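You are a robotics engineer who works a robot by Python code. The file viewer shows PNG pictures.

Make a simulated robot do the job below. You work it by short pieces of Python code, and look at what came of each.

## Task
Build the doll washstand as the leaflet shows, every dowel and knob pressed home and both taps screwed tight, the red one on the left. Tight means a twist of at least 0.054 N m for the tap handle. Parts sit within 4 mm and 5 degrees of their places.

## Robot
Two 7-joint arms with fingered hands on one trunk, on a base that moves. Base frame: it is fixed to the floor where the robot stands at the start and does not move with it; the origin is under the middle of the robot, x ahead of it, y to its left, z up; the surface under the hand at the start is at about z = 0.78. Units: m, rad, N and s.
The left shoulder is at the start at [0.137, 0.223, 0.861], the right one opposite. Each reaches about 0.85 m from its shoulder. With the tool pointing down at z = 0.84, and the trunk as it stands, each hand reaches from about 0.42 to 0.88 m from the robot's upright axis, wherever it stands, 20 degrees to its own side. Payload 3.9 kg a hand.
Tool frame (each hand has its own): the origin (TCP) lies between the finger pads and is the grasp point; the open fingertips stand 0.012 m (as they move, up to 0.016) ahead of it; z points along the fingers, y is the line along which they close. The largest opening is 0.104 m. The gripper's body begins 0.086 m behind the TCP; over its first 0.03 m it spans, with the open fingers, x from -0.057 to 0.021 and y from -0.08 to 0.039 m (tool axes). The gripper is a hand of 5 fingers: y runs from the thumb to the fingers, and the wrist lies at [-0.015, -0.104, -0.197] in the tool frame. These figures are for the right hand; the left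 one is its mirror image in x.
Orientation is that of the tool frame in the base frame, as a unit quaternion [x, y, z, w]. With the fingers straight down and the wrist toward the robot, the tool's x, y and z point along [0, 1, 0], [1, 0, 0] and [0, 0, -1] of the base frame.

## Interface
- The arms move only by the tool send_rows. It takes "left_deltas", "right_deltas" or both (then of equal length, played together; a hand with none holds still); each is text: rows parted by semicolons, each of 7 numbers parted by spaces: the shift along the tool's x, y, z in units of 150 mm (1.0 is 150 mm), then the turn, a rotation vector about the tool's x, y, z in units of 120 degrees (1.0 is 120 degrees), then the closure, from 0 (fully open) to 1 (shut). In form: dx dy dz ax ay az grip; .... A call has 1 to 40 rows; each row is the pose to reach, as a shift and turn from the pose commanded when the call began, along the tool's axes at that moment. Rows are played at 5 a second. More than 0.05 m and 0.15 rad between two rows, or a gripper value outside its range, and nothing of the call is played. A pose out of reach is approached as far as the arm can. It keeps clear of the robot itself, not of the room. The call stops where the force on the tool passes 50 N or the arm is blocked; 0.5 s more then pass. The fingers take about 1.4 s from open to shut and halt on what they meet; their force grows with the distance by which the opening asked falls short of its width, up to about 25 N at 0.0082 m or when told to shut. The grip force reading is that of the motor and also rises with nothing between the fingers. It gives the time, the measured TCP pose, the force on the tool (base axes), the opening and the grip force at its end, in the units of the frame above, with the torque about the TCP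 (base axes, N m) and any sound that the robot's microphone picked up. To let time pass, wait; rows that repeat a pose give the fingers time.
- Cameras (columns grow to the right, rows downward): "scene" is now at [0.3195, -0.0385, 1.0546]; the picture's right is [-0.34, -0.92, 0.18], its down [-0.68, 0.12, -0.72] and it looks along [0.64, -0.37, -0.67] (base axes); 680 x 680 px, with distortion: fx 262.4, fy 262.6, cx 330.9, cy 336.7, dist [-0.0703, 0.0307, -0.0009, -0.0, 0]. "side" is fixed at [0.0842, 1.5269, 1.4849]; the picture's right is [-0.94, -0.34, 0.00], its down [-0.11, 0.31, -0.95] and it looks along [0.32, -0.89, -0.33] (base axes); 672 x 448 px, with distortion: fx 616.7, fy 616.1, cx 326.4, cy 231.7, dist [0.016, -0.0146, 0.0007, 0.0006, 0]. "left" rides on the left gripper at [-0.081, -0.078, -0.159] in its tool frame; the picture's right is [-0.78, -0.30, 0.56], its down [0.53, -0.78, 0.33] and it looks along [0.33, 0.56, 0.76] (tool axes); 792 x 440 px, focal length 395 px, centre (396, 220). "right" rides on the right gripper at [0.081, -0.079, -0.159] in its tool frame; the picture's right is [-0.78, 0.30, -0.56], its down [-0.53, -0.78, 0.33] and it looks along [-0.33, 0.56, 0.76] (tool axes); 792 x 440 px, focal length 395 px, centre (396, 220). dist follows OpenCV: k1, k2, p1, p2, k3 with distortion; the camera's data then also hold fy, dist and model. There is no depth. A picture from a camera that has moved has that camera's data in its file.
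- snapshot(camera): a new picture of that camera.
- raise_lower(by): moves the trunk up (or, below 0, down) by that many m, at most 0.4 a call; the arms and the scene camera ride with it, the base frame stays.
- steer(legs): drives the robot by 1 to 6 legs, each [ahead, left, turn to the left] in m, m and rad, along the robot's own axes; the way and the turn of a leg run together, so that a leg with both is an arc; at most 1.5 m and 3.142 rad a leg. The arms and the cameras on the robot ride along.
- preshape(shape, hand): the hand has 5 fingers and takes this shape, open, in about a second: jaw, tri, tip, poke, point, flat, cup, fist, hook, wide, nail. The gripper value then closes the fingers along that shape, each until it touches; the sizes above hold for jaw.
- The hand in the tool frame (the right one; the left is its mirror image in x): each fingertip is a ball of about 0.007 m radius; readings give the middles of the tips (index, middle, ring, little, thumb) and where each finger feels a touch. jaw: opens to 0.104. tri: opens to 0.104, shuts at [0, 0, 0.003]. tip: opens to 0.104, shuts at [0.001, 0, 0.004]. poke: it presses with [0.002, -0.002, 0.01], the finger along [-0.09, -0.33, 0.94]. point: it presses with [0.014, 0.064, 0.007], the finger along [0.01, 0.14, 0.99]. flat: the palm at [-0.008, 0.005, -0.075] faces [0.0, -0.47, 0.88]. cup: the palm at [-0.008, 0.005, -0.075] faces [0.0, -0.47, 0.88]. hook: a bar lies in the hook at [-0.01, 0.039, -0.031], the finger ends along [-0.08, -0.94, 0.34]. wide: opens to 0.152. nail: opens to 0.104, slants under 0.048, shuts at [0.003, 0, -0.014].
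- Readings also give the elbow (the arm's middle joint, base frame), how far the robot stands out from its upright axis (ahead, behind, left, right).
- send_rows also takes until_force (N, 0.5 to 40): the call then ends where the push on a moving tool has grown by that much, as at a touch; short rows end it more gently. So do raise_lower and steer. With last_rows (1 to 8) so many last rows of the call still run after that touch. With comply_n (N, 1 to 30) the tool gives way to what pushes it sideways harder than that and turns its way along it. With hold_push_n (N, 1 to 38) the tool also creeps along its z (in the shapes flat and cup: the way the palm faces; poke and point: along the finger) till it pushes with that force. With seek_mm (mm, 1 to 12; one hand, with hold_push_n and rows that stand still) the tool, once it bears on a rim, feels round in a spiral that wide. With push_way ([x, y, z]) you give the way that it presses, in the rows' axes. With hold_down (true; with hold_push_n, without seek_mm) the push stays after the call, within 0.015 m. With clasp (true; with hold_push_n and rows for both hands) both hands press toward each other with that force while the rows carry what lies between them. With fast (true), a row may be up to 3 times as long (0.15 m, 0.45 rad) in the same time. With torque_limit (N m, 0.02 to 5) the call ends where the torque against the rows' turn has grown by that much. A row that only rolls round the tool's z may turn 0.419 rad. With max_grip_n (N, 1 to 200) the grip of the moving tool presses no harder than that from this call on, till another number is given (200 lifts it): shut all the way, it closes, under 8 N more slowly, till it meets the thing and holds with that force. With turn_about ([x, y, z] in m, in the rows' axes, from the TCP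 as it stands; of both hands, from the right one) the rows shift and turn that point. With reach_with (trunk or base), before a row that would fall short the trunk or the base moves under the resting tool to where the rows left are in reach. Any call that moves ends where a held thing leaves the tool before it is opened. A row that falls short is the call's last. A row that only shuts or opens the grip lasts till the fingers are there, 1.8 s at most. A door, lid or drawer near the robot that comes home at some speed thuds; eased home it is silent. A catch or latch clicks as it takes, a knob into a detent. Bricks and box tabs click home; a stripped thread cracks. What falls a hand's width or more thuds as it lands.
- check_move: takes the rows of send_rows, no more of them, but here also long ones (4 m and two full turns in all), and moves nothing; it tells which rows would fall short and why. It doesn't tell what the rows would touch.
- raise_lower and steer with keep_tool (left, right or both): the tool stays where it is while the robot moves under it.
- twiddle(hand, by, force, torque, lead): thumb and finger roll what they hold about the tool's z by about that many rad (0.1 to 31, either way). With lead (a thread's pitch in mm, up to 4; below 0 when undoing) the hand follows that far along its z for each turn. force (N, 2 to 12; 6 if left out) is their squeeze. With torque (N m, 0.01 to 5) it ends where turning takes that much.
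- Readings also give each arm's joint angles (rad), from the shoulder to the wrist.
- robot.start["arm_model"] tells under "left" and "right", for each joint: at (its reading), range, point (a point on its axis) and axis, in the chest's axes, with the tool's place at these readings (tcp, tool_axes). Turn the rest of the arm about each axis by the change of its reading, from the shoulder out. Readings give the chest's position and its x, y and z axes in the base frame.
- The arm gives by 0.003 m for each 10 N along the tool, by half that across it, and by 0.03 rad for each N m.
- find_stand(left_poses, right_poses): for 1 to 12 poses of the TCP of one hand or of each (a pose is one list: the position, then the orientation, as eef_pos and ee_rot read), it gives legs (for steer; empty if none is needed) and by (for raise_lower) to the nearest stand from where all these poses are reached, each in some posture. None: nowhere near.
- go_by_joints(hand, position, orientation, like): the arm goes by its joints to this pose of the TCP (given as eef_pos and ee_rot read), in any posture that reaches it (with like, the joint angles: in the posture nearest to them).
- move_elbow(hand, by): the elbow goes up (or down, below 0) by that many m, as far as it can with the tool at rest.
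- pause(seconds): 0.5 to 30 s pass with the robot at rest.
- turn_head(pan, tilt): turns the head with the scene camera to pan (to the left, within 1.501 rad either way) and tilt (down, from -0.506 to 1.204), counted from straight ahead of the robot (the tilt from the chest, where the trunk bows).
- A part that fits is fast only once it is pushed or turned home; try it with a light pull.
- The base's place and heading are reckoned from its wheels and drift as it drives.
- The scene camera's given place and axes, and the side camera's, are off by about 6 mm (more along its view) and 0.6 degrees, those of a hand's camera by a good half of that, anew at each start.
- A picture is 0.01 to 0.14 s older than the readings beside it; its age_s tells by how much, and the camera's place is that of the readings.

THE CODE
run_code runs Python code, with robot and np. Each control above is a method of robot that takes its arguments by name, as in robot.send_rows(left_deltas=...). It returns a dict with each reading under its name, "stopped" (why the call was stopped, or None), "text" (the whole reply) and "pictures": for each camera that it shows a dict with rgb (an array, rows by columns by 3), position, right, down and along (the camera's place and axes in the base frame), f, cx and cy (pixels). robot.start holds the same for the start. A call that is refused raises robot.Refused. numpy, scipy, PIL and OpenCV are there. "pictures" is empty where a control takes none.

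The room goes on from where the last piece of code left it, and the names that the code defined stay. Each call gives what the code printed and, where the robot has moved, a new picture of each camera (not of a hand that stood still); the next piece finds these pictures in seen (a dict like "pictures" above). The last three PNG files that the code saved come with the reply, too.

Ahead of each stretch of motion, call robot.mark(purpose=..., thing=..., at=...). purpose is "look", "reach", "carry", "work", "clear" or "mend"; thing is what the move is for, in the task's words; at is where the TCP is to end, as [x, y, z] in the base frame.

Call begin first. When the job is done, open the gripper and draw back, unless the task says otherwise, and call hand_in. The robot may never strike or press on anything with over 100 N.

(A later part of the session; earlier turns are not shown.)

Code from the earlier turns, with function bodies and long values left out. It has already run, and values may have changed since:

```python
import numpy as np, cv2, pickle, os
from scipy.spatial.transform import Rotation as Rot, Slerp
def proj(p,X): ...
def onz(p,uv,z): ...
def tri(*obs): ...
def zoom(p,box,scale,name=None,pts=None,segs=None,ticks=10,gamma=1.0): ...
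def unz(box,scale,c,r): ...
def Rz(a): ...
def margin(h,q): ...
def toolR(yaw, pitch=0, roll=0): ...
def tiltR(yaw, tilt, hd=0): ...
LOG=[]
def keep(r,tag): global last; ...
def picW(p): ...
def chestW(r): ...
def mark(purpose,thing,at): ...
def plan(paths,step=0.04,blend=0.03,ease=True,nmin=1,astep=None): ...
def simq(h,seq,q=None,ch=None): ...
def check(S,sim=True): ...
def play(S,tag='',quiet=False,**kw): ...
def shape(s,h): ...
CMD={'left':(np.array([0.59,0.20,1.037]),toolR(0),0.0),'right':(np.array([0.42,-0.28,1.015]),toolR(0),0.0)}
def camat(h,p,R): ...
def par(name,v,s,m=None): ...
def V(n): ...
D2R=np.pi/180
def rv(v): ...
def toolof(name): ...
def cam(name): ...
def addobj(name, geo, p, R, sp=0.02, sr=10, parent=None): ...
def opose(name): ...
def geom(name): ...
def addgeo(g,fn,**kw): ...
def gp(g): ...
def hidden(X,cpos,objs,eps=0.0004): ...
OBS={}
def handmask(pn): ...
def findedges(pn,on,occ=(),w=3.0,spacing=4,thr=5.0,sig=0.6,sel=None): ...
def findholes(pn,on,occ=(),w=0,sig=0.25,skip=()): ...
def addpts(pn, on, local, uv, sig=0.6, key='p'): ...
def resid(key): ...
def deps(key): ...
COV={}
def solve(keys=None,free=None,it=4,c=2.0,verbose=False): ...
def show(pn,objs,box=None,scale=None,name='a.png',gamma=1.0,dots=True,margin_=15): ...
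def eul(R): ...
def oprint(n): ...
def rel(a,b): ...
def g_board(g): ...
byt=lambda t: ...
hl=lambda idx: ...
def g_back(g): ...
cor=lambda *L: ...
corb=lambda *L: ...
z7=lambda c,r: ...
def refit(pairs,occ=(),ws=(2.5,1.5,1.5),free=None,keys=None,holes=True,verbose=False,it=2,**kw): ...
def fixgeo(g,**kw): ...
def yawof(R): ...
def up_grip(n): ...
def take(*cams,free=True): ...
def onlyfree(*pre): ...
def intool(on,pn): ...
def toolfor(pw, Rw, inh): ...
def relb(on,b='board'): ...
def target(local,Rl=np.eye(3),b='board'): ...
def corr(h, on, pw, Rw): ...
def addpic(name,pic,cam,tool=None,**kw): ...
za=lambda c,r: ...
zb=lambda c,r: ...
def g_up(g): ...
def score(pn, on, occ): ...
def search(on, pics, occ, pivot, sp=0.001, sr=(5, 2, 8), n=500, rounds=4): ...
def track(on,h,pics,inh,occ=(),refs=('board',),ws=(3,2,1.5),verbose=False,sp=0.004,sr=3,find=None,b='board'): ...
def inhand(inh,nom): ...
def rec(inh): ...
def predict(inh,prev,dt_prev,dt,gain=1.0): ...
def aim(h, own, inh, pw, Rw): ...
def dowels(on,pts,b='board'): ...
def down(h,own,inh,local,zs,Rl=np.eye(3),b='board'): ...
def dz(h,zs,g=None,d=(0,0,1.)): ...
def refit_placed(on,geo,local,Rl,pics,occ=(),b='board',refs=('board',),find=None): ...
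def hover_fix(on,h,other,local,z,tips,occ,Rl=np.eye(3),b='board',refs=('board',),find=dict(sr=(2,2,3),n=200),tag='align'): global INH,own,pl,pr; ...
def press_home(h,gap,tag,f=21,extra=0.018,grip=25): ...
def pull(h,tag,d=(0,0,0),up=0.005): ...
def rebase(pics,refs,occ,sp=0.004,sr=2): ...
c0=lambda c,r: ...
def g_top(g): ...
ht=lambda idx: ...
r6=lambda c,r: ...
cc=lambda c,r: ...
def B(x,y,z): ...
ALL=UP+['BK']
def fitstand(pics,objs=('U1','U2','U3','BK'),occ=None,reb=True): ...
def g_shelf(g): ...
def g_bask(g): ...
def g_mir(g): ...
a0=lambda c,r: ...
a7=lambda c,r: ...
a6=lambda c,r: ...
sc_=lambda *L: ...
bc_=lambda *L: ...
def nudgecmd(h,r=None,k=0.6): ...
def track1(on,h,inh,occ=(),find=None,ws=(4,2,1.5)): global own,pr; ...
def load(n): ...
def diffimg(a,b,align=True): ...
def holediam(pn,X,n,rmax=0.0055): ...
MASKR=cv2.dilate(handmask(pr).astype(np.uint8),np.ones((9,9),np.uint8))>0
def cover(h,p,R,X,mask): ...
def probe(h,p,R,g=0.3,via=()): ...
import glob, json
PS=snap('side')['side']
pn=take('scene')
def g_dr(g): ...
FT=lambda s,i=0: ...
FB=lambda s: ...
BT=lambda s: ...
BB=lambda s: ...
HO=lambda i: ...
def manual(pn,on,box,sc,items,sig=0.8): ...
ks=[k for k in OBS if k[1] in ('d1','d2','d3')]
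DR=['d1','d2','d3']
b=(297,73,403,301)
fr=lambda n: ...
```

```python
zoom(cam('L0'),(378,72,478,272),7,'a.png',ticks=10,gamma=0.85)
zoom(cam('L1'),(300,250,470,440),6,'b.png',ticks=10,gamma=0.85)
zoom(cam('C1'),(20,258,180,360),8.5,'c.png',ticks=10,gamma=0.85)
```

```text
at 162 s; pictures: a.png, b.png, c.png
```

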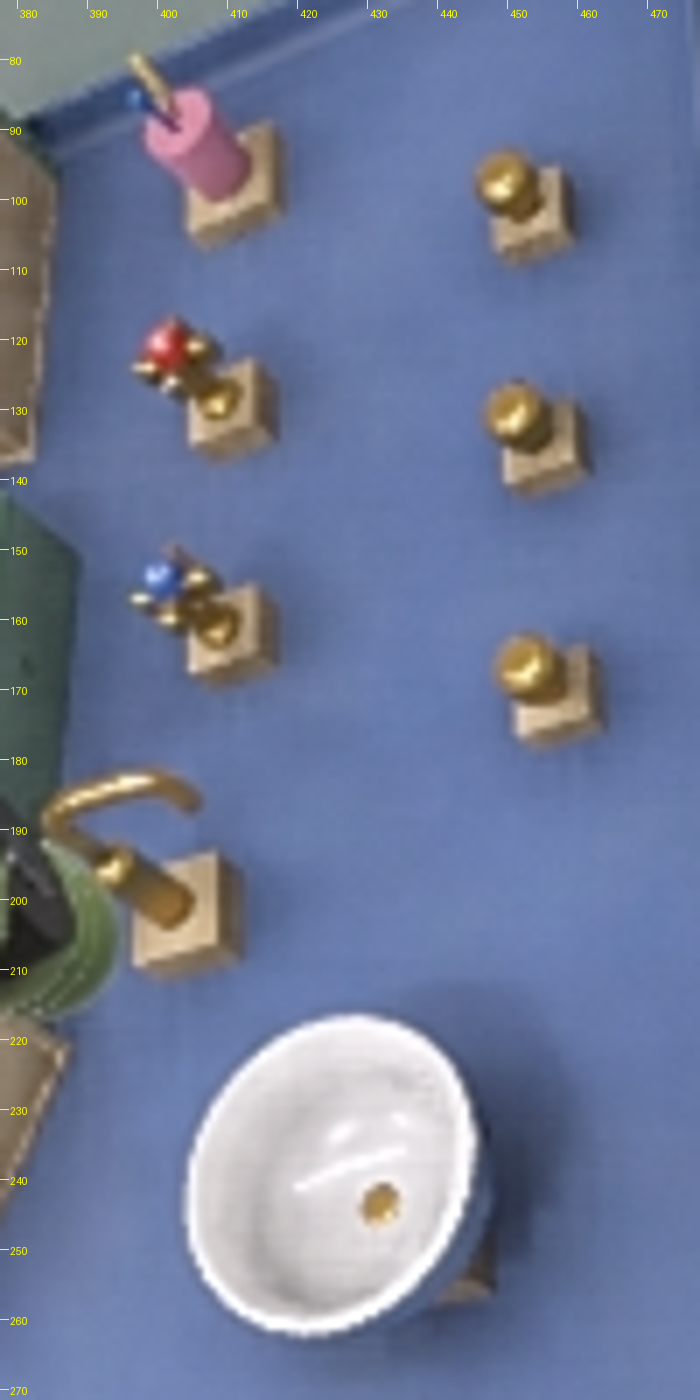

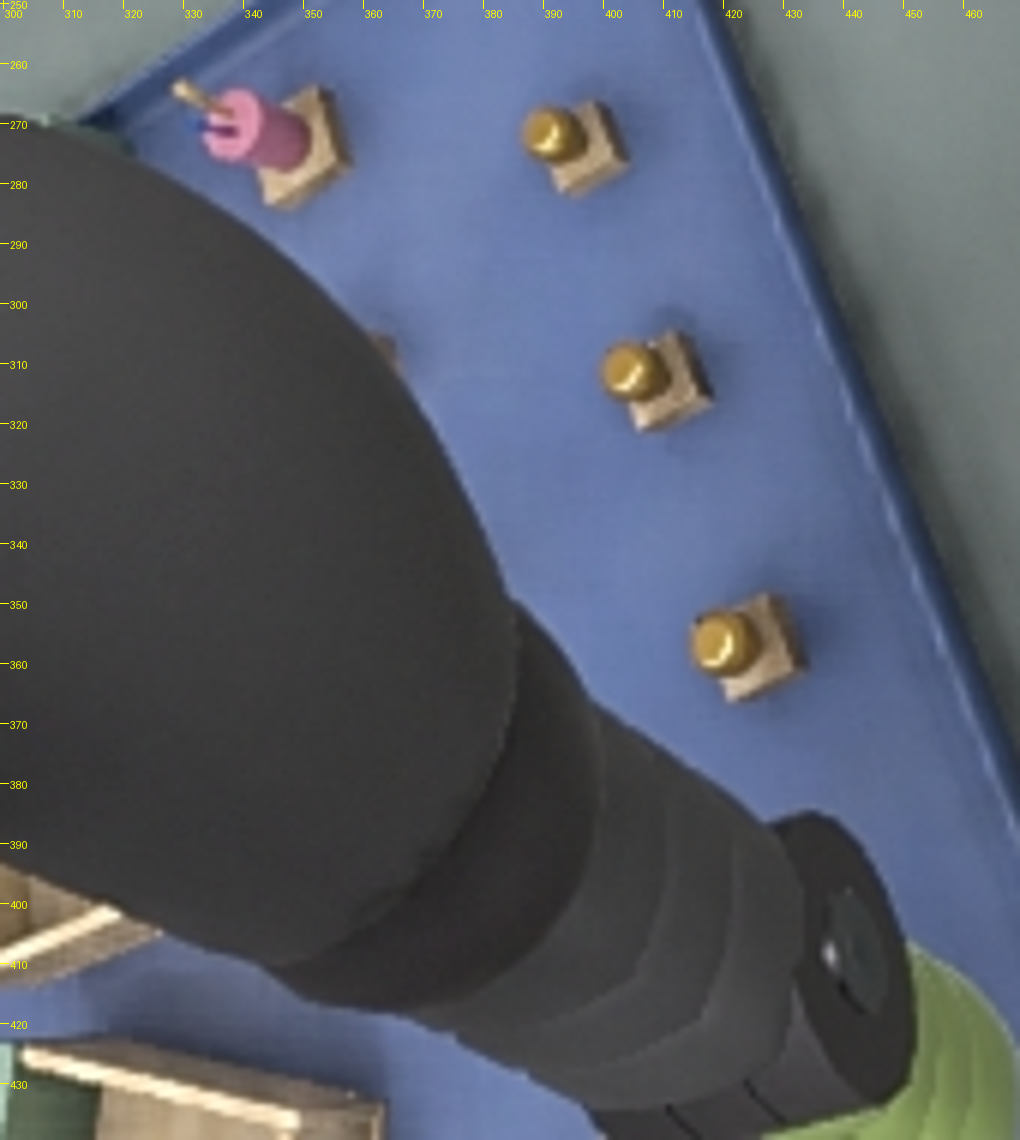

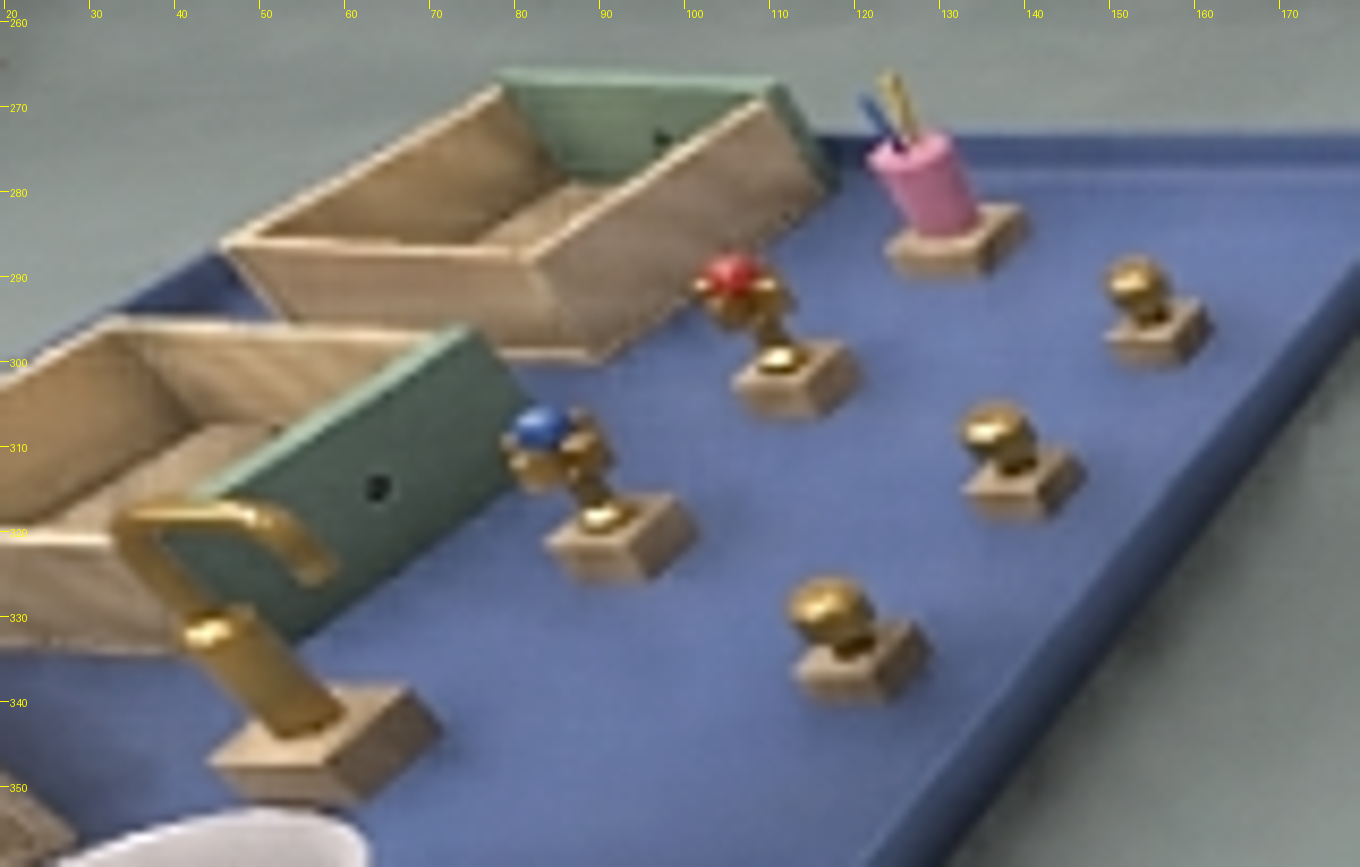

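```python
addgeo('pt',lambda g:dict(),dummy=(0,0.001))
Z={'L0':((378,72),7),'L1':((300,250),6),'C1':((20,258),8.5),'S1':((115,260),7.5),'C102':((10,280),7.5)}
PTS={'k1':{'L0':(507,182),'L1':(552,135),'C1':(1137,285),'S1':(738,165),'C102':(1180,137)},
'k2':{'L0':(516,412),'L1':(632,371),'C1':(997,433),'S1':(834,207)},
'k3':{'L0':(527,666),'L1':(722,644),'C1':(830,610),'S1':(931,248),'C102':(1087,362)},
'red':{'L0':(166,343),'C1':(733,274),'S1':(613,202)},
'blue':{'L0':(162,576),'C1':(540,429),'S1':(709,243),'C102':(873,268)},
'redbase':{'L0':(221,399),'C1':(782,359),'S1':(616,257)},
'bluebase':{'L0':(219,627),'C1':(606,517),'S1':(711,303),'C102':(910,316)},
'cuptop':{'L0':(179,122),'L1':(231,125),'C1':(909,152),'S1':(514,163)},
'brushY':{'L0':(136,58),'L1':(180,89),'C1':(888,76),'S1':(501,122)},
'brushB':{'L0':(136,96),'L1':(200,125),'C1':(866,98),'S1':(519,127)},
'spcyl':{'L0':(112,864),'C1':(212,626),'S1':(795,294),'C102':(762,411)},
'spbend':{'L0':(48,812),'C1':(119,515),'S1':(793,236),'C102':(728,353)},
'spbend2':{'L0':(155,777),'C1':(265,512),'C102':(805,344)},
'spnoz':{'L0':(194,804),'C1':(319,573),'C102':(831,367)},
'drain':{'L0':(380,1203),'C102':(874,616)}}
for n,d in PTS.items():
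    obs=[(cam(p_),unz(Z[p_][0],Z[p_][1],*uv)) for p_,uv in d.items()]; X_,e=tri(*obs)
    addobj('p_'+n,'pt',X_,np.eye(3),0.05,1e-6)
    for p_,uv in d.items(): addpts(p_,'p_'+n,[[0,0,0]],unz(Z[p_][0],Z[p_][1],*uv),0.4)
findedges('L1','d3',DR,w=3,spacing=3,sig=0.8)
solve([k for k in OBS if k[1] in DR or k[1].startswith('p_')],free=fr,it=4)
for n in PTS: print(n,np.round(opose('p_'+n)[0]*1000,1),[round(float(np.abs(resid((p_,'p_'+n,'p'))).max()*0.4),1) for p_ in PTS[n]])
print(gp('dr')); [oprint(n) for n in DR]
for nm,uvs,p_ in [('basin',[(355,1016),(186,1200),(310,1334),(477,1150)],'L0')]:
    for z in (0.815,0.82,0.825): 
        X_=onz(cam(p_),[unz(*Z[p_],*uv) for uv in uvs],z); Y_=onz(cam('S1'),[unz(*Z['S1'],*uv) for uv in [(946,323),(1116,317)]],z); print(z,X_.mean(0),Y_.mean(0),np.linalg.norm(Y_[0]-Y_[1]))
```

```text
k1 [739.7 321.1 800.7] [0.2, 0.2, 0.1, 0.1, 0.2]
k2 [685.5 321.7 800.7] [0.2, 0.1, 0.1, 0.3]
k3 [630.7 322.3 800.7] [0.3, 0.4, 0.5, 0.1, 0.2]
red [721.3 390.9 815.1] [0.1, 0.1, 0.2]
blue [666.3 391.6 815.4] [0.2, 0.3, 0.1, 0.2]
redbase [720.6 391.4 794.3] [0.2, 0.2, 0.3]
bluebase [666.4 392.3 793.7] [0.1, 0.2, 0.3, 0.1]
cuptop [779.8 390.5 812. ] [0.4, 0.6, 0.2, 0.1]
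brushY [785.4 390.9 827.3] [0.2, 0.2, 0.1, 0.1]
brushB [775.2 389.7 827. ] [0.5, 0.7, 0.1, 0.2]
spcyl [606.5 401.8 816.9] [0.1, 0.2, 0.4, 0.6]
spbend [607.6 400.5 838.9] [0.2, 0.2, 0.1, 0.1]
spbend2 [607.1 376.8 840.1] [0.2, 0.2, 0.5]
spnoz [606.7 376.2 828.5] [0.1, 0.1, 0.7]
drain [536.6 357.4 798. ] [0.1, 0.1]
{'w': 68.75, 'L': 78.28, 'H': 27.15, 't': 2.6, 'wf': 69.68, 'Hf': 29.47, 'tf': 5.96, 'zf': -0.0, 'hz': 15.7}
d1 [814.2 475.  784. ] rpy [ -0.     0.   176.02] sd [1.31 1.27 0.4 ] [0.05 0.05 0.38]
d2 [669.2 435.7 783.7] rpy [ 0.   -0.   85.75] sd [1.02 1.12 0.36] [0.05 0.05 0.34]
d3 [594.1 519.4 784. ] rpy [   0.     -0.01 -117.9 ] sd [1.   1.26 0.39] [0.05 0.05 0.34]
0.815 [0.5367 0.3576 0.815 ] [0.5373 0.3582 0.815 ] 0.05645370793024384
0.82 [0.5345 0.3548 0.82  ] [0.5293 0.3652 0.82  ] 0.05602980715839587
0.825 [0.5324 0.3519 0.825 ] [0.5212 0.3722 0.825 ] 0.05560590638654774
at 162 s; pictures: none, as the robot has not moved
```

```python
fs=sorted(glob.glob('pics/*_scene.png')); print(len(fs),fs[-12:])
print(open(fs[-1].replace('.png','.json')).read()[:600])
zoom(cam(pn),(40,250,220,370),7,'a.png',ticks=10,gamma=0.6)
zoom(cam(pn),(560,290,680,500),6,'b.png',ticks=10,gamma=0.6)
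pl=take('left'); zoom(cam(pl),(100,130,480,440),3.4,'c.png',ticks=20,gamma=0.6)
print(last['left_fingertips'])
```

```text
69 ['pics/252_scene.png', 'pics/256_scene.png', 'pics/259_scene.png', 'pics/262_scene.png', 'pics/264_scene.png', 'pics/268_scene.png', 'pics/272_scene.png', 'pics/276_scene.png', 'pics/281_scene.png', 'pics/291_scene.png', 'pics/299_scene.png', 'pics/301_scene.png']
{"position": [0.2523, 0.0541, 1.2641], "right": [-0.4966, -0.8677, 0.0223], "down": [-0.6609, 0.3613, -0.6578], "along": [0.5627, -0.3414, -0.7529], "f": 262.4, "cx": 330.9, "cy": 336.7, "fy": 262.6, "dist": [-0.0703, 0.0307, -0.0009, -0.0, 0], "model": "radial", "age_s": 0.041}
[[-0.0056, 0.0296, 0.004], [0.0109, 0.0308, 0.0032], [0.0273, 0.0306, -0.0002], [0.0426, 0.0323, -0.012], [-0.0003, -0.0312, 0.0035]]
at 162 s; pictures: a.png, b.png, c.png
```

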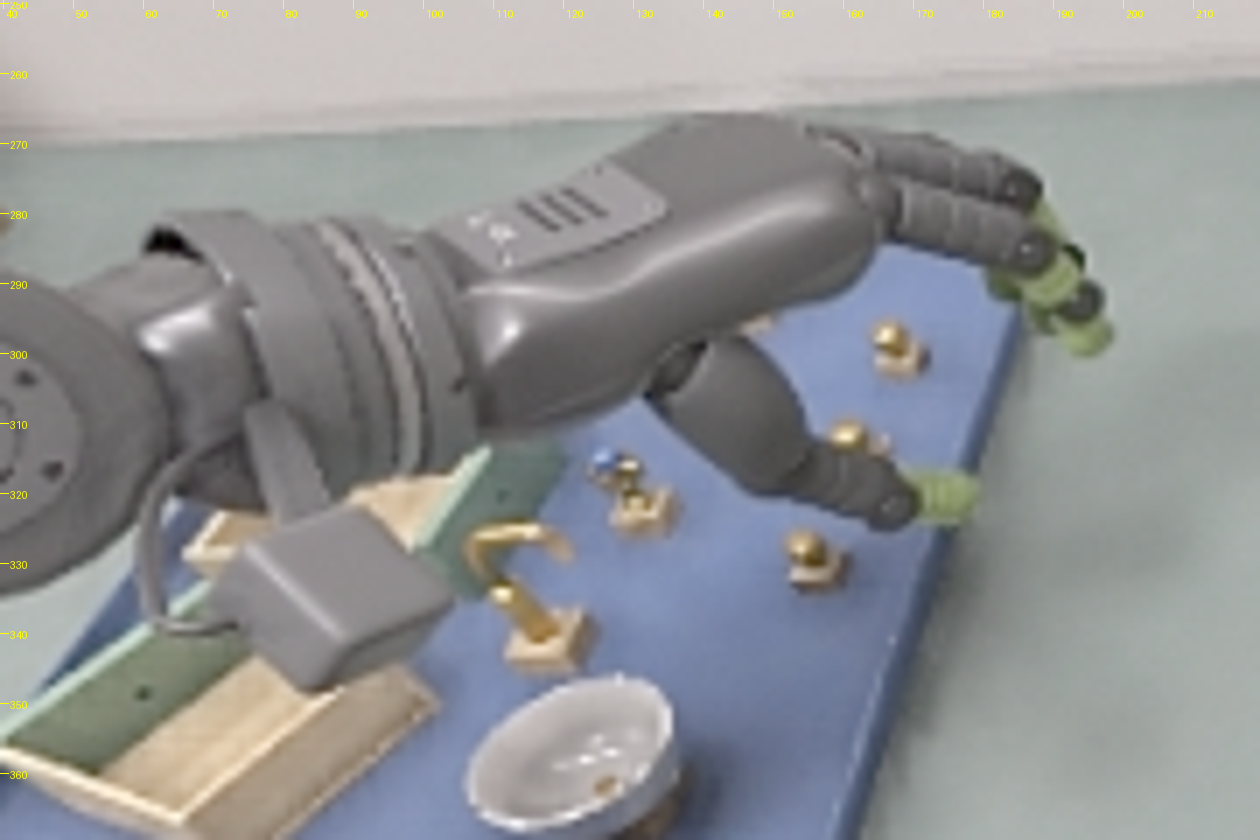

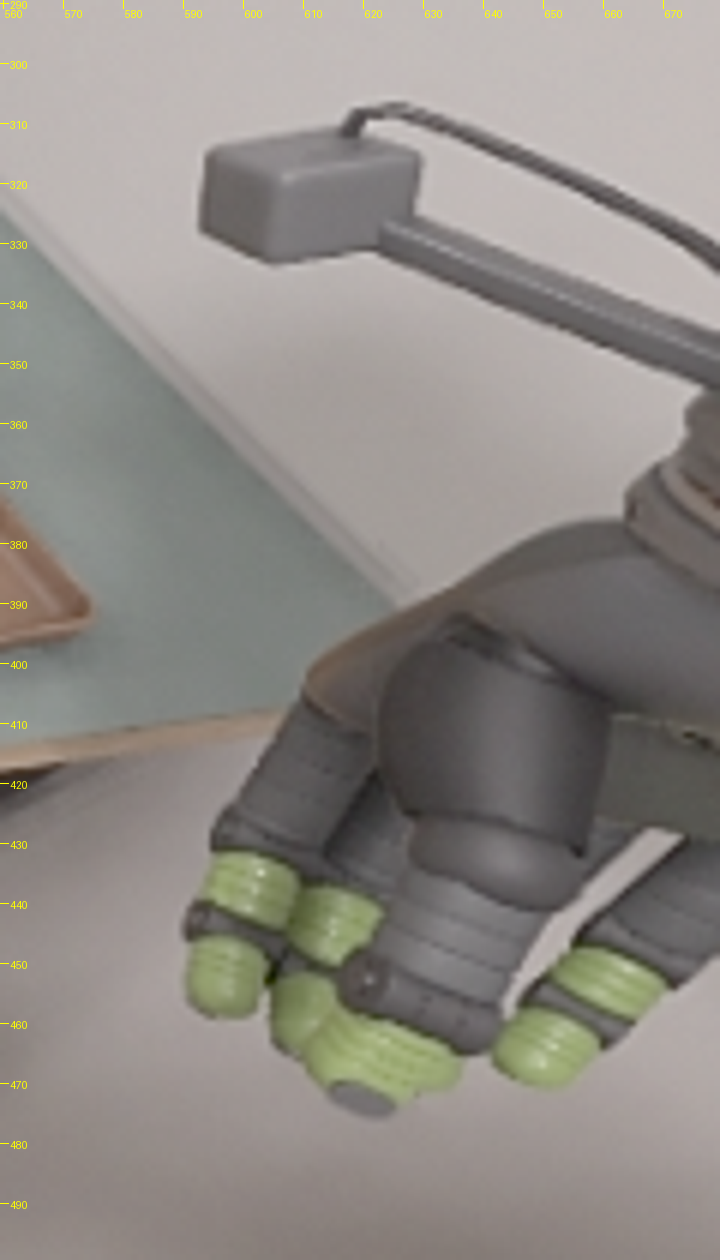

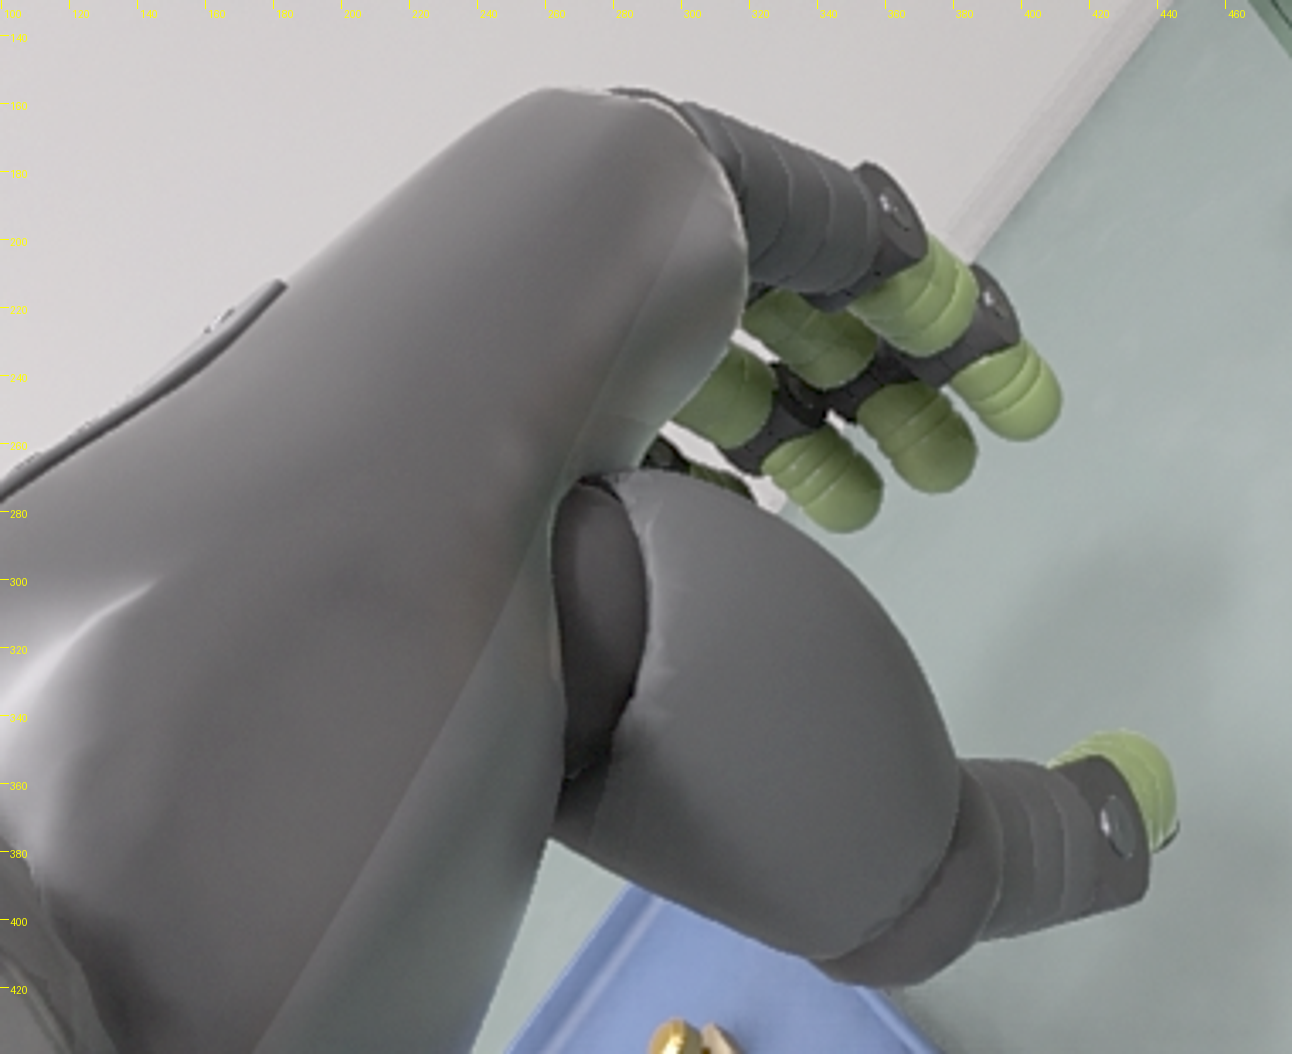

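```python
tp,tR=toolof(pl)
for n,a,b in [('PIP',(1033,250),(893,207)),('DIP',(1083,302),(993,303)),('tIP',(890,510),(1117,825)),('tMCP',(795,468),(880,860)),('tCMC',(690,375),(620,640)),('MCP',(850,215),(620,250))]:
    X_,e=tri((cam(pn),unz((40,250),7,*a)),(cam(pl),unz((100,130),3.4,*b))); print(n,np.round(tR.T@(X_-tp)*1000,1),np.round(e,1))
# tips of the curled fingers in shape tri
print(byt('u2_grip')['right_fingertips'],byt('u2_down')['right_fingertips'],byt('u2_down')['right_opening'])
print([ (l['tag'],l.get('right_shape'),l['right_fingertips']) for l in LOG if l['tag']=='shape'][1])
```

```text
PIP [-16.5  42.3 -33.5] [0.3 1.3]
DIP [-14.2  37.9  -8.2] [0.2 0.8]
tIP [ -9.9 -39.9 -17.5] [0.2 1. ]
tMCP [  2.8 -40.2 -41.8] [1.1 5.8]
tCMC [-11.1 -29.1 -88.6] [0.  0.1]
MCP [ -3.5  24.3 -73.5] [0.4 1.7]
[[0.0083, 0.0055, 0.0028], [-0.0089, 0.0049, 0.0043], [-0.0248, -0.0072, -0.0582], [-0.0361, -0.0081, -0.0645], [0.0002, -0.0111, 0.002]] [[0.0085, 0.022, 0.0039], [-0.0094, 0.0218, 0.0034], [-0.0251, -0.007, -0.0551], [-0.0361, -0.0082, -0.0616], [-0.0001, -0.0237, 0.0028]] 0.0322
('shape', 'tri', [[0.0077, 0.0572, 0.0032], [-0.0087, 0.0587, 0.0046], [-0.0251, -0.0074, -0.051], [-0.0362, -0.0093, -0.0552], [0.0001, -0.0589, 0.0023]])
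at 162 s; pictures: none, as the robot has not moved
```

```python
src='''
def handcaps(h,op,shp='tri'):
    a=op/2+0.007; C=[]
    ipy=-(0.040+(a-0.031)*(0.46 if a>0.031 else 0.7)); mcy=-(0.041+(a-0.031)*(0.1 if a>0.031 else 0.2))
    C+=[('thumb',(0,-a-0.0005,0.003),(0,ipy,-0.018),0.0082),('thumb2',(0,ipy,-0.018),(0,mcy,-0.045),0.0105),('thumb3',(0.001,mcy+0.004,-0.055),(0.003,-0.03,-0.088),0.017)]
    xs=[0.0075,-0.0095,-0.027,-0.043] if shp=='tri' else [0.0058 if shp not in('tip','nail') else 0.002,-0.011,-0.028,-0.043]
    nf={'tri':2,'tip':1,'nail':1}.get(shp,4)
    for i,x in enumerate(xs):
        dzz=(0,0,-0.004,-0.017)[i]; M=((0.006,-0.011,-0.028,-0.046)[i],0.024,-0.073+(0,0,-0.002,-0.008)[i]); nm='imrl'[i]
        if i<nf:
            T=(x,a,0.004+dzz); D=(x,a+0.008-(a-0.03)*0.2,-0.010+dzz); P_=((x+M[0])/2,0.042+(a-0.03)*0.45,-0.034+dzz*0.8)
        else:
            P_=(x,0.020,-0.034+dzz*0.7); D=(x+0.002,-0.003,-0.037+dzz*0.6); T=(x+0.004,-0.008,-0.054+dzz*0.4)
        C+=[(nm+'1',T,D,0.0072),(nm+'2',D,P_,0.008),(nm+'3',P_,M,0.009),('palm',(M[0],0.02,-0.078),(-0.015+(M[0]+0.02)*0.6,-0.055,-0.135),0.016)]
    C+=[('wrist',(-0.015,-0.066,-0.146),(-0.015,-0.104,-0.197),0.040),('cam',(0.084,-0.084,-0.166),(0.084,-0.084,-0.167),0.022),('camarm',(0.084,-0.084,-0.166),(0.0,-0.07,-0.15),0.006)]
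    P_=[];r=[];nm=[]
    for n,a_,b_,rr in C:
        a_=np.array(a_);b_=np.array(b_); k=max(2,int(np.linalg.norm(b_-a_)/0.004)+1)
        for t in np.linspace(0,1,k): P_.append(a_+(b_-a_)*t); r.append(rr); nm.append(n)
    P_=np.array(P_)
    if h=='left': P_[:,0]*=-1
    return P_,np.array(r),np.array(nm)
CAPS={}
def capdist(X,a,b,r):
    a=np.array(a,float);b=np.array(b,float); t=np.clip(((X-a)@(b-a))/max((b-a)@(b-a),1e-12),0,1); return np.linalg.norm(X-a-t[:,None]*(b-a),axis=1)-r
def objdist(X,n):
    if n=='table': return X[:,2]-0.784
    if n in CAPS: return np.min([capdist(X,*c) for c in CAPS[n]],0)
    g=geom(n); p,R=opose(n); x=(X-p)@R; out=[]
    for lo,hi in list(g.get('boxes',[]))+list(g.get('occl',[])):
        q=np.maximum(np.array(lo)-x,x-np.array(hi)); out.append(np.linalg.norm(np.maximum(q,0),axis=1)+np.minimum(q.max(1),0))
    for a,b,r in g.get('cyls',[]): out.append(capdist(x,a,b,r*0.9))
    for c,r in g.get('balls',[]): out.append(np.linalg.norm(x-np.array(c),axis=1)-r)
    return np.min(out,0)
def clear(h,p,R,op,objs,shp='tri',top=4,skip=()):
    P_,r,nm=handcaps(h,op,shp); ok=~np.isin(nm,skip); P_,r,nm=P_[ok],r[ok],nm[ok]; X=P_@R.T+p; out=[]
    for n in objs:
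        d=objdist(X,n)-r; i=np.argmin(d); out.append((round(float(d[i])*1000,1),n,str(nm[i])))
    return sorted(out)[:top]
def clearpath(h,seq,objs,shp='tri',full=0.104,skip=(),op=None):
    out=[]
    for i,(p,R,g) in enumerate(seq):
        out.append(clear(h,p,R,full*(1-g) if op is None else op,objs,shp,1,skip)[0]+(i,))
    return sorted(out)[:3]
def follow(h,seq,q=None,ch=None):
    o=simq(h,seq,q,ch); return round(max(x[1] for x in o),4),round(float(min(margin(h,x[0]).min() for x in o)),2),np.round(o[-1][0],2),np.round(o[-1][2],2),round(float(min(x[2][2] for x in o)),2)
def line(a,b,n=12):
    rvv=Rot.from_matrix(a[1].T@b[1]).as_rotvec(); return [(a[0]+(b[0]-a[0])*t,a[1]@Rot.from_rotvec(rvv*t).as_matrix(),0.3) for t in np.arange(1,n+1)/n]
'''
open('lib7.py','w').write(src); exec(src)
pp=lambda n:opose('p_'+n)[0]
gnd=lambda p,z=0.784:np.array([p[0],p[1],z])
for k in ('k1','k2','k3'): CAPS[k]=[(gnd(pp(k)),pp(k),0.0075)]
for k in ('red','blue'): CAPS[k]=[(gnd(pp(k)),pp(k)-[0,0,0.003],0.009)]
CAPS['cup']=[(gnd(pp('cuptop')),pp('cuptop'),0.009),(pp('cuptop'),pp('brushY'),0.002),(pp('cuptop'),pp('brushB'),0.002)]
CAPS['spout']=[(gnd(pp('spcyl')),pp('spcyl'),0.006),(pp('spcyl'),pp('spbend'),0.003),(pp('spbend'),pp('spbend2'),0.003),(pp('spbend2'),pp('spnoz'),0.003)]
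CAPS['basin']=[(np.array([0.5367,0.3576,0.812])+0.025*np.array([np.cos(t),np.sin(t),0]),np.array([0.5367,0.3576,0.795]),0.004) for t in np.linspace(0,6.28,20)]
SM=['k1','k2','k3','red','blue','cup','spout','basin','table']
def drgrip(pd,Rd,kind,tilt,gx=0.014,gz=0.015):
    return pd+Rd@np.array([gx,0,gz]),Rd@tiltR(-90 if kind=='hyp' else 90,tilt)
ch=chestW(last); qL=np.array(last['left_joint angles'])
for d,kind in (('d2','hyp'),('d3','index')):
    for tilt in (10,20,30,40,50):
        p,R=drgrip(*opose(d),kind,tilt); f=follow('left',line(CMD['left'],(p,R)))
        pi,Ri=drgrip(*target([-0.040-0.03,0.039,0.001]),kind,tilt); f2=follow('left',line((p,R),(pi,Ri),20),f[2])
        print(d,kind,tilt,clear('left',p,R,0.083,SM+[o for o in DR if o!=d],top=3),f,'\n      ins',f2)
        for lev in (0,0.038,0.076):
            for dep in np.arange(0.07,0.0,-0.002):
                pi,Ri=drgrip(*target([-0.040-0.078+dep,0.039,lev+0.001]),kind,tilt)
                c_=clear('left',pi,Ri,0.078,ALL+['board'],top=1)
                if c_[0][0]>2: print('      lev',lev,'depth %.0f'%(dep*1000),c_,end=''); break
        print()
```

```text
d2 hyp 10 [(2.3, 'table', 'i1'), (2.8, 'd1', 'm2'), (12.2, 'd3', 'thumb')] (np.float64(0.0), 0.8, array([ 1.29,  0.85, -0.96,  1.07,  1.  , -1.03,  0.03]), array([0.26, 0.46, 0.97]), 0.96) 
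      ins (np.float64(0.0), 0.82, array([ 1.3 ,  0.45, -1.09,  1.5 ,  1.42, -1.19, -0.69]), array([0.33, 0.35, 0.94]), 0.94)
      lev 0 depth 10 [(3.3, 'TOP', 'palm')]      lev 0.038 depth 12 [(3.5, 'TOP', 'l3')]      lev 0.076 depth 42 [(2.1, 'TOP', 'm2')]
d2 hyp 20 [(1.2, 'table', 'i1'), (2.8, 'd1', 'm2'), (12.0, 'd3', 'thumb')] (np.float64(0.0), 0.8, array([ 1.28,  0.84, -1.  ,  1.16,  0.78, -1.06,  0.13]), array([0.26, 0.45, 0.97]), 0.96) 
      ins (np.float64(0.0), 0.81, array([ 1.29,  0.52, -1.15,  1.65,  1.27, -1.06, -0.63]), array([0.32, 0.37, 0.94]), 0.94)
      lev 0 depth 24 [(2.8, 'TOP', 'palm')]      lev 0.038 depth 22 [(2.8, 'TOP', 'l3')]      lev 0.076 depth 44 [(2.6, 'TOP', 'm2')]
d2 hyp 30 [(0.3, 'table', 'i1'), (2.9, 'd1', 'm2'), (11.8, 'd3', 'thumb')] (np.float64(0.0), 0.79, array([ 1.26,  0.81, -1.03,  1.23,  0.58, -1.11,  0.19]), array([0.27, 0.45, 0.96]), 0.96) 
      ins (np.float64(0.0), 0.69, array([ 1.28,  0.58, -1.22,  1.78,  1.07, -0.94, -0.55]), array([0.31, 0.38, 0.95]), 0.95)
      lev 0 depth 40 [(2.1, 'TOP', 'palm')]      lev 0.038 depth 32 [(3.2, 'TOP', 'l3')]      lev 0.076 depth 44 [(3.8, 'U2', 'm1')]
d2 hyp 40 [(-0.4, 'table', 'i1'), (2.9, 'd1', 'm2'), (6.1, 'spout', 'thumb3')] (np.float64(0.0), 0.78, array([ 1.24,  0.78, -1.07,  1.27,  0.38, -1.17,  0.23]), array([0.27, 0.44, 0.96]), 0.96) 
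      ins (np.float64(0.0), 0.6, array([ 1.28,  0.62, -1.3 ,  1.88,  0.82, -0.84, -0.43]), array([0.3 , 0.4 , 0.95]), 0.94)
      lev 0 depth 46 [(2.1, 'U2', 'm1')]      lev 0.038 depth 44 [(2.1, 'TOP', 'l3')]      lev 0.076 depth 46 [(2.3, 'U2', 'm1')]
d2 hyp 50 [(-0.8, 'table', 'i1'), (2.5, 'spout', 'thumb3'), (3.2, 'd1', 'm2')] (np.float64(0.0), 0.77, array([ 1.22,  0.75, -1.11,  1.28,  0.2 , -1.22,  0.26]), array([0.28, 0.43, 0.95]), 0.95) 
      ins (np.float64(0.0), 0.53, array([ 1.26,  0.65, -1.38,  1.96,  0.52, -0.78, -0.28]), array([0.3 , 0.4 , 0.94]), 0.94)
      lev 0 depth 44 [(2.3, 'board', 'i1')]      lev 0.038 depth 46 [(2.8, 'U2', 'm1')]      lev 0.076 depth 46 [(2.9, 'U2', 'm1')]
d3 index 10 [(-8.5, 'd2', 'm2'), (2.2, 'table', 'm1'), (64.8, 'spout', 'i1')] (np.float64(0.0001), 0.66, array([ 1.28,  0.94, -0.82,  0.7 ,  1.71, -1.3 , -0.85]), array([0.24, 0.48, 0.99]), 0.96) 
      ins (np.float64(0.0001), 0.0, array([ 1.66, -0.04, -1.68,  1.13,  1.19, -2.01,  2.8 ]), array([0.38, 0.19, 1.04]), 0.92)
      lev 0 depth 46 [(3.3, 'U3', 'i1')]      lev 0.038 depth 46 [(3.3, 'U3', 'i1')]      lev 0.076 depth 44 [(2.1, 'TOP', 'i2')]
d3 index 20 [(-9.2, 'd2', 'm2'), (0.8, 'table', 'm1'), (64.5, 'spout', 'i1')] (np.float64(0.0056), 0.0, array([ 1.54,  0.7 , -0.85,  0.03,  1.68, -1.5 , -1.13]), array([0.31, 0.42, 1.03]), 0.96) 
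      ins (np.float64(0.1885), 0.0, array([ 1.63, -0.4 , -1.7 ,  0.03,  1.16, -1.77,  2.19]), array([0.34, 0.08, 1.03]), 1.02)
      lev 0 depth 46 [(3.0, 'U3', 'i1')]      lev 0.038 depth 46 [(3.0, 'U3', 'i1')]      lev 0.076 depth 46 [(2.5, 'TOP', 'i2')]
d3 index 30 [(-9.3, 'd2', 'm2'), (-0.4, 'table', 'm1'), (64.4, 'spout', 'i1')] (np.float64(0.0361), 0.0, array([ 1.53,  0.72, -0.71,  0.03,  1.61, -1.63, -1.05]), array([0.3 , 0.43, 1.03]), 0.96) 
      ins (np.float64(0.2092), 0.0, array([ 1.61, -0.4 , -1.69,  0.03,  1.08, -1.69,  2.29]), array([0.34, 0.08, 1.02]), 1.01)
      lev 0 depth 46 [(2.9, 'U3', 'i1')]      lev 0.038 depth 46 [(2.9, 'U3', 'i1')]      lev 0.076 depth 46 [(2.9, 'U3', 'i1')]
d3 index 40 [(-9.1, 'd2', 'm2'), (-1.3, 'table', 'm1'), (64.6, 'spout', 'i1')] (np.float64(0.0642), 0.0, array([ 1.51,  0.73, -0.61,  0.03,  1.58, -1.74, -0.96]), array([0.3 , 0.43, 1.02]), 0.96) 
      ins (np.float64(0.2317), 0.0, array([ 1.58, -0.4 , -1.67,  0.03,  0.98, -1.62,  2.4 ]), array([0.34, 0.08, 1.02]), 1.0)
      lev 0 depth 46 [(2.3, 'board', 'm1')]      lev 0.038 depth 46 [(3.1, 'U3', 'i1')]      lev 0.076 depth 46 [(3.1, 'U3', 'i1')]
d3 index 50 [(-9.1, 'd2', 'm2'), (-2.0, 'table', 'm1'), (65.0, 'spout', 'i1')] (np.float64(0.0904), 0.0, array([ 1.49,  0.75, -0.51,  0.03,  1.57, -1.85, -0.87]), array([0.29, 0.44, 1.02]), 0.96) 
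      ins (np.float64(0.2522), 0.0, array([ 1.54, -0.4 , -1.67,  0.03,  0.84, -1.52,  2.56]), array([0.34, 0.08, 1.  ]), 0.97)
      lev 0 depth 44 [(2.1, 'board', 'm1')]      lev 0.038 depth 46 [(3.5, 'U3', 'i1')]      lev 0.076 depth 46 [(3.5, 'U3', 'i1')]
at 162 s; pictures: none, as the robot has not moved
```

```python
pd,Rd=opose('d2'); pg,Rg=drgrip(pd,Rd,'hyp',40,gx=0.014,gz=0.0175); pg=pg-Rg[:,1]*0.0012
print(pg,clear('left',pg,Rg,0.081,SM+DR,top=6))
gop=lambda op,full=0.104:float(np.clip(1-op/full,0,1))
# right standby
Rs=Rz(-35)@tiltR(90,40); ps=np.array([0.455,-0.13,0.865])
c_=camat('right',ps,Rs); print('bay in right cam',np.round(proj(c_,np.array([B(-0.04,0.039,0),B(-0.04,0.039,0.11),B(-0.12,0.039,0.0)]))),c_['position'])
CMD['left']=(CMD['left'][0],CMD['left'][1],0.0); CMD['right']=(CMD['right'][0],CMD['right'][1],0.0)
S=plan({'left':[(np.array([0.63,0.36,0.90]),None,0.1),(pg+[0,0,0.075],Rg,gop(0.081)),(pg+[0,0,0.045],Rg,gop(0.081))],
        'right':[(np.array([0.33,-0.33,0.92]),toolR(0,-5),0.2),(ps,Rs,0.2)]},step=0.04)
print(check(S)); print(clearpath('left',S['left'],SM+DR+ALL),clearpath('right',S['right'],ALL+['board','table','bs','s2','mr']))
```

```text
[0.669  0.4498 0.8012] [(2.1, 'table', 'i1'), (3.6, 'd2', 'thumb2'), (5.4, 'd1', 'm2'), (5.8, 'spout', 'thumb3'), (11.5, 'd3', 'thumb'), (12.3, 'red', 'i3')]
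bay in right cam [[383.  76.]
 [522.  70.]
 [333.  33.]] [ 0.2751 -0.1005  0.9347]
left 19 rows; sim err 0.0001 margin 0.74 elbow zmin 0.96 q end [ 1.35  0.82 -1.12  1.31  0.47 -1.24  0.21] elb [0.27 0.45 0.98]
right 19 rows; sim err 0.0121 margin 0.00 elbow zmin 0.96 q end [ 1.29  0.79 -1.25  2.41  0.5  -1.49  0.28] elb [ 0.27 -0.44  0.96]
right hand would fall short: row 10, 11, 12, 13, 14, 15, 16, 17, 18, 19 (row 10: joint 4 at its end (1 is at the shoulder); short by 0.018 m and 0.087 rad; another posture of the arm reaches the last pose; with reach_with the robot looks for a place from which the rows are in reach)
False
[(20.9, 'd2', 'i1', 18), (24.0, 'spout', 'thumb', 4), (24.8, 'spout', 'thumb', 5)] [(37.2, 'table', 'i1', 0), (45.3, 'table', 'i1', 1), (55.5, 'table', 'i1', 2)]
at 162 s; pictures: scene, side
```

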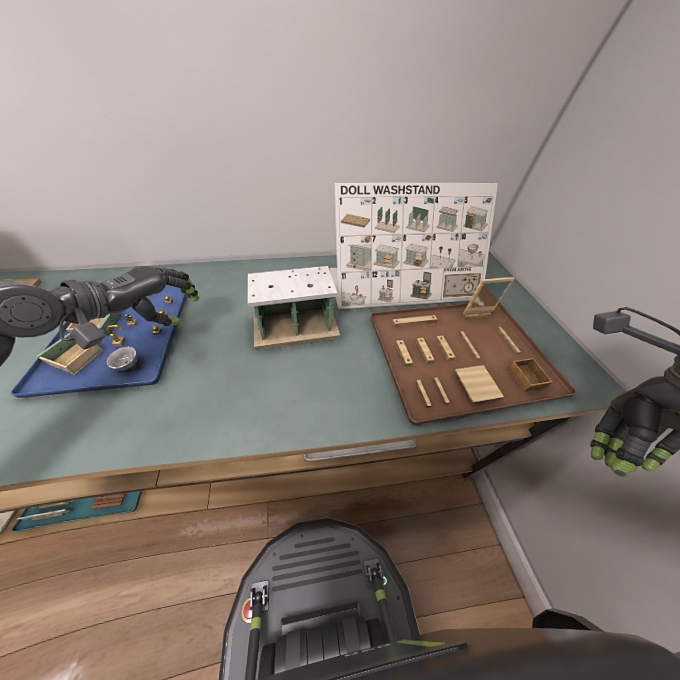

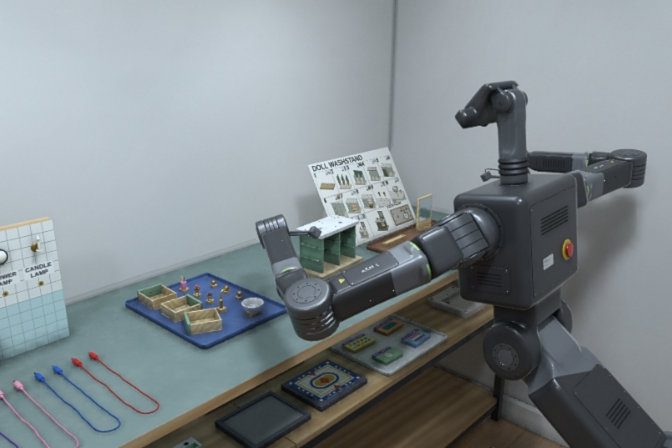

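```python
qR=np.array(last['right_joint angles']); res=[]
TG=np.array([B(-0.04,0.039,0),B(-0.04,0.075,0.11),B(-0.04,0.003,0.11),B(-0.11,0.039,0.0),B(-0.11,0.039,0.1)])
MASKR[:,:330]=False
for p in ([0.50,-0.17,0.87],[0.48,-0.15,0.9],[0.5,-0.14,0.85],[0.47,-0.12,0.88]):
  for yaw in (40,60,80,100):
    for tilt in (20,30,40):
      for hd in (0,30,60):
        R=tiltR(yaw,tilt,hd); 
        if cover('right',np.array(p),R,TG,MASKR).all():
            w=(np.array([0.42,-0.40,0.92]),toolR(0,-5)); f=follow('right',line(CMD['right'],w,6)+line(w,(np.array(p),R),8))
            if f[0]<0.002: res.append((f[1],p,yaw,tilt,hd,f[2],f[3],clear('right',np.array(p),R,0.083,ALL+['board','table'],top=1)))
res.sort(key=lambda t:-t[0])
for x in res[:14]: print(x)
```

```text
(0.29, [0.5, -0.17, 0.87], 40, 30, 60, array([ 1.28,  1.24, -1.3 ,  2.06,  1.39, -0.36,  0.18]), array([ 0.17, -0.53,  1.01]), [(46.6, 'TOP', 'i1')])
(0.29, [0.5, -0.17, 0.87], 40, 40, 60, array([ 1.19,  1.27, -1.32,  2.05,  1.84, -0.11, -0.31]), array([ 0.15, -0.53,  1.01]), [(45.9, 'table', 'thumb')])
(0.29, [0.5, -0.17, 0.87], 60, 20, 60, array([ 1.32,  1.13, -1.2 ,  1.92,  1.8 , -0.69, -0.47]), array([ 0.2 , -0.51,  1.01]), [(42.3, 'TOP', 'm2')])
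(0.29, [0.5, -0.17, 0.87], 60, 30, 30, array([ 1.32,  1.22, -1.32,  2.09,  1.42, -0.41, -0.31]), array([ 0.17, -0.53,  1.01]), [(46.6, 'TOP', 'm1')])
(0.29, [0.5, -0.17, 0.87], 60, 30, 60, array([ 1.22,  1.19, -1.19,  1.93,  2.07, -0.5 , -0.77]), array([ 0.18, -0.52,  1.  ]), [(46.4, 'TOP', 'm1')])
(0.29, [0.5, -0.17, 0.87], 60, 40, 60, array([ 1.02,  1.2 , -1.06,  1.91,  2.46, -0.42, -1.22]), array([ 0.16, -0.52,  0.98]), [(44.0, 'table', 'thumb')])
(0.29, [0.5, -0.17, 0.87], 80, 20, 0, array([ 1.42,  1.04, -1.22,  1.97,  1.57, -0.95, -0.64]), array([ 0.23, -0.5 ,  1.01]), [(52.9, 'TOP', 'm2')])
(0.29, [0.5, -0.17, 0.87], 80, 20, 30, array([ 1.36,  1.08, -1.19,  1.9 ,  1.82, -0.85, -0.84]), array([ 0.21, -0.5 ,  1.01]), [(52.5, 'TOP', 'm2')])
(0.29, [0.5, -0.17, 0.87], 80, 20, 60, array([ 1.32,  1.05, -1.16,  1.77,  2.06, -0.91, -0.98]), array([ 0.22, -0.5 ,  1.  ]), [(51.2, 'TOP', 'm2')])
(0.29, [0.5, -0.17, 0.87], 80, 30, 0, array([ 1.4 ,  1.11, -1.26,  2.08,  1.38, -0.78, -0.6 ]), array([ 0.21, -0.51,  1.01]), [(55.0, 'TOP', 'm2')])
(0.29, [0.5, -0.17, 0.87], 80, 30, 30, array([ 1.31,  1.16, -1.22,  1.97,  1.88, -0.63, -1.01]), array([ 0.19, -0.52,  1.01]), [(54.6, 'TOP', 'm1')])
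(0.29, [0.5, -0.17, 0.87], 80, 40, 30, array([ 1.22,  1.22, -1.22,  2.01,  2.04, -0.42, -1.29]), array([ 0.17, -0.53,  1.  ]), [(55.3, 'table', 'thumb')])
(0.29, [0.48, -0.15, 0.9], 40, 20, 60, array([ 1.38,  1.16, -1.21,  2.16,  1.27, -0.72,  0.4 ]), array([ 0.19, -0.52,  1.02]), [(45.6, 'TOP', 'm1')])
(0.29, [0.48, -0.15, 0.9], 60, 20, 30, array([ 1.41,  1.14, -1.21,  2.13,  1.42, -0.74, -0.12]), array([ 0.2 , -0.51,  1.02]), [(52.1, 'TOP', 'm1')])
at 162 s; pictures: none, as the robot has not moved
```

```python
Rs=tiltR(60,30,30); ps=np.array([0.49,-0.175,0.88]); STBY=(ps,Rs)
mark('reach','drawer',pg)
shape('tri','left'); shape('tri','right')
S=plan({'left':[(np.array([0.63,0.36,0.90]),None,0.1),(pg+[0,0,0.075],Rg,gop(0.081)),(pg+[0,0,0.04],Rg,gop(0.081))],
        'right':[(np.array([0.42,-0.40,0.92]),toolR(0,-5),0.2),(ps,Rs,0.2)]},step=0.04)
if check(S):
    r=play(S,'d2_hover'); print(r['left_fingertips'])
    pl,pr,pc=take('left','right','scene')
    refit([(pl,o) for o in DR],occ=DR,ws=(5,3,1.5),free=['pic:'+pl]); print(V('pic:'+pl)*1000)
    show(pl,DR,box=(0,0,792,440),name='a.png')
```

```text
left tri 0.1008 [[-0.0078, 0.0568, 0.0026], [0.0092, 0.0577, 0.0052], [0.0245, -0.0073, -0.0521], [0.0375, -0.009, -0.0576], [0.0003, -0.0589, 0.0021]]
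right tri 0.0974 [[0.0099, 0.055, 0.0041], [-0.0092, 0.0595, 0.004], [-0.0251, -0.0083, -0.0509], [-0.0358, -0.009, -0.0574], [0.0001, -0.0594, 0.002]]
left 19 rows; sim err 0.0001 margin 0.74 elbow zmin 0.96 q end [ 1.34  0.82 -1.12  1.31  0.46 -1.23  0.22] elb [0.27 0.45 0.98]
right 19 rows; sim err 0.0001 margin 0.27 elbow zmin 1.02 q end [ 1.33  1.26 -1.3   2.13  1.45 -0.42 -0.31] elb [ 0.16 -0.53  1.02]
every row is in reach
t=169.0 stopped=None
  left [0.6686 0.4512 0.8416] yaw -4.47 z [ 0.0558  0.6413 -0.7652] F [0.3 0.  0.1] M [ 0.02 -0.    0.  ] open 0.0845 gf 0.1 
     q [1.312, 0.829, -1.082, 1.342, 0.443, -1.237, 0.213] elb [0.272 0.453 0.978]
  right [ 0.4911 -0.176   0.8796] yaw 63.41 z [ 0.4263  0.2466 -0.8703] F [-0.6 -0.4  0.8] M [-0.    0.03 -0.01] open 0.0837 gf 0.1 
     q [1.318, 1.265, -1.286, 2.135, 1.44, -0.429, -0.304] elb [ 0.162 -0.529  1.022]
  | left joints allow a turn about the tool's z of: [1.222, -1.745]
  | right joints allow a turn about the tool's z of: [0.0, 0.0]
  meas-cmd left [-0.4  1.4  0.4] [ 0.04 -0.43 -0.22]
  meas-cmd right [ 1.1 -1.  -0.4] [-0.17  0.47 -0.11]
[[-0.0072, 0.0471, 0.0036], [0.0094, 0.0482, 0.0042], [0.0236, -0.0071, -0.0551], [0.0352, -0.008, -0.0621], [0.0002, -0.0484, 0.0031]]
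[-0.5352 -3.3958  1.7816  0.9463  2.2438  0.8838]
a.png box (0, 0, 792, 440) scale 1.641
at 169 s; pictures: scene, right, left, side, a.png
```

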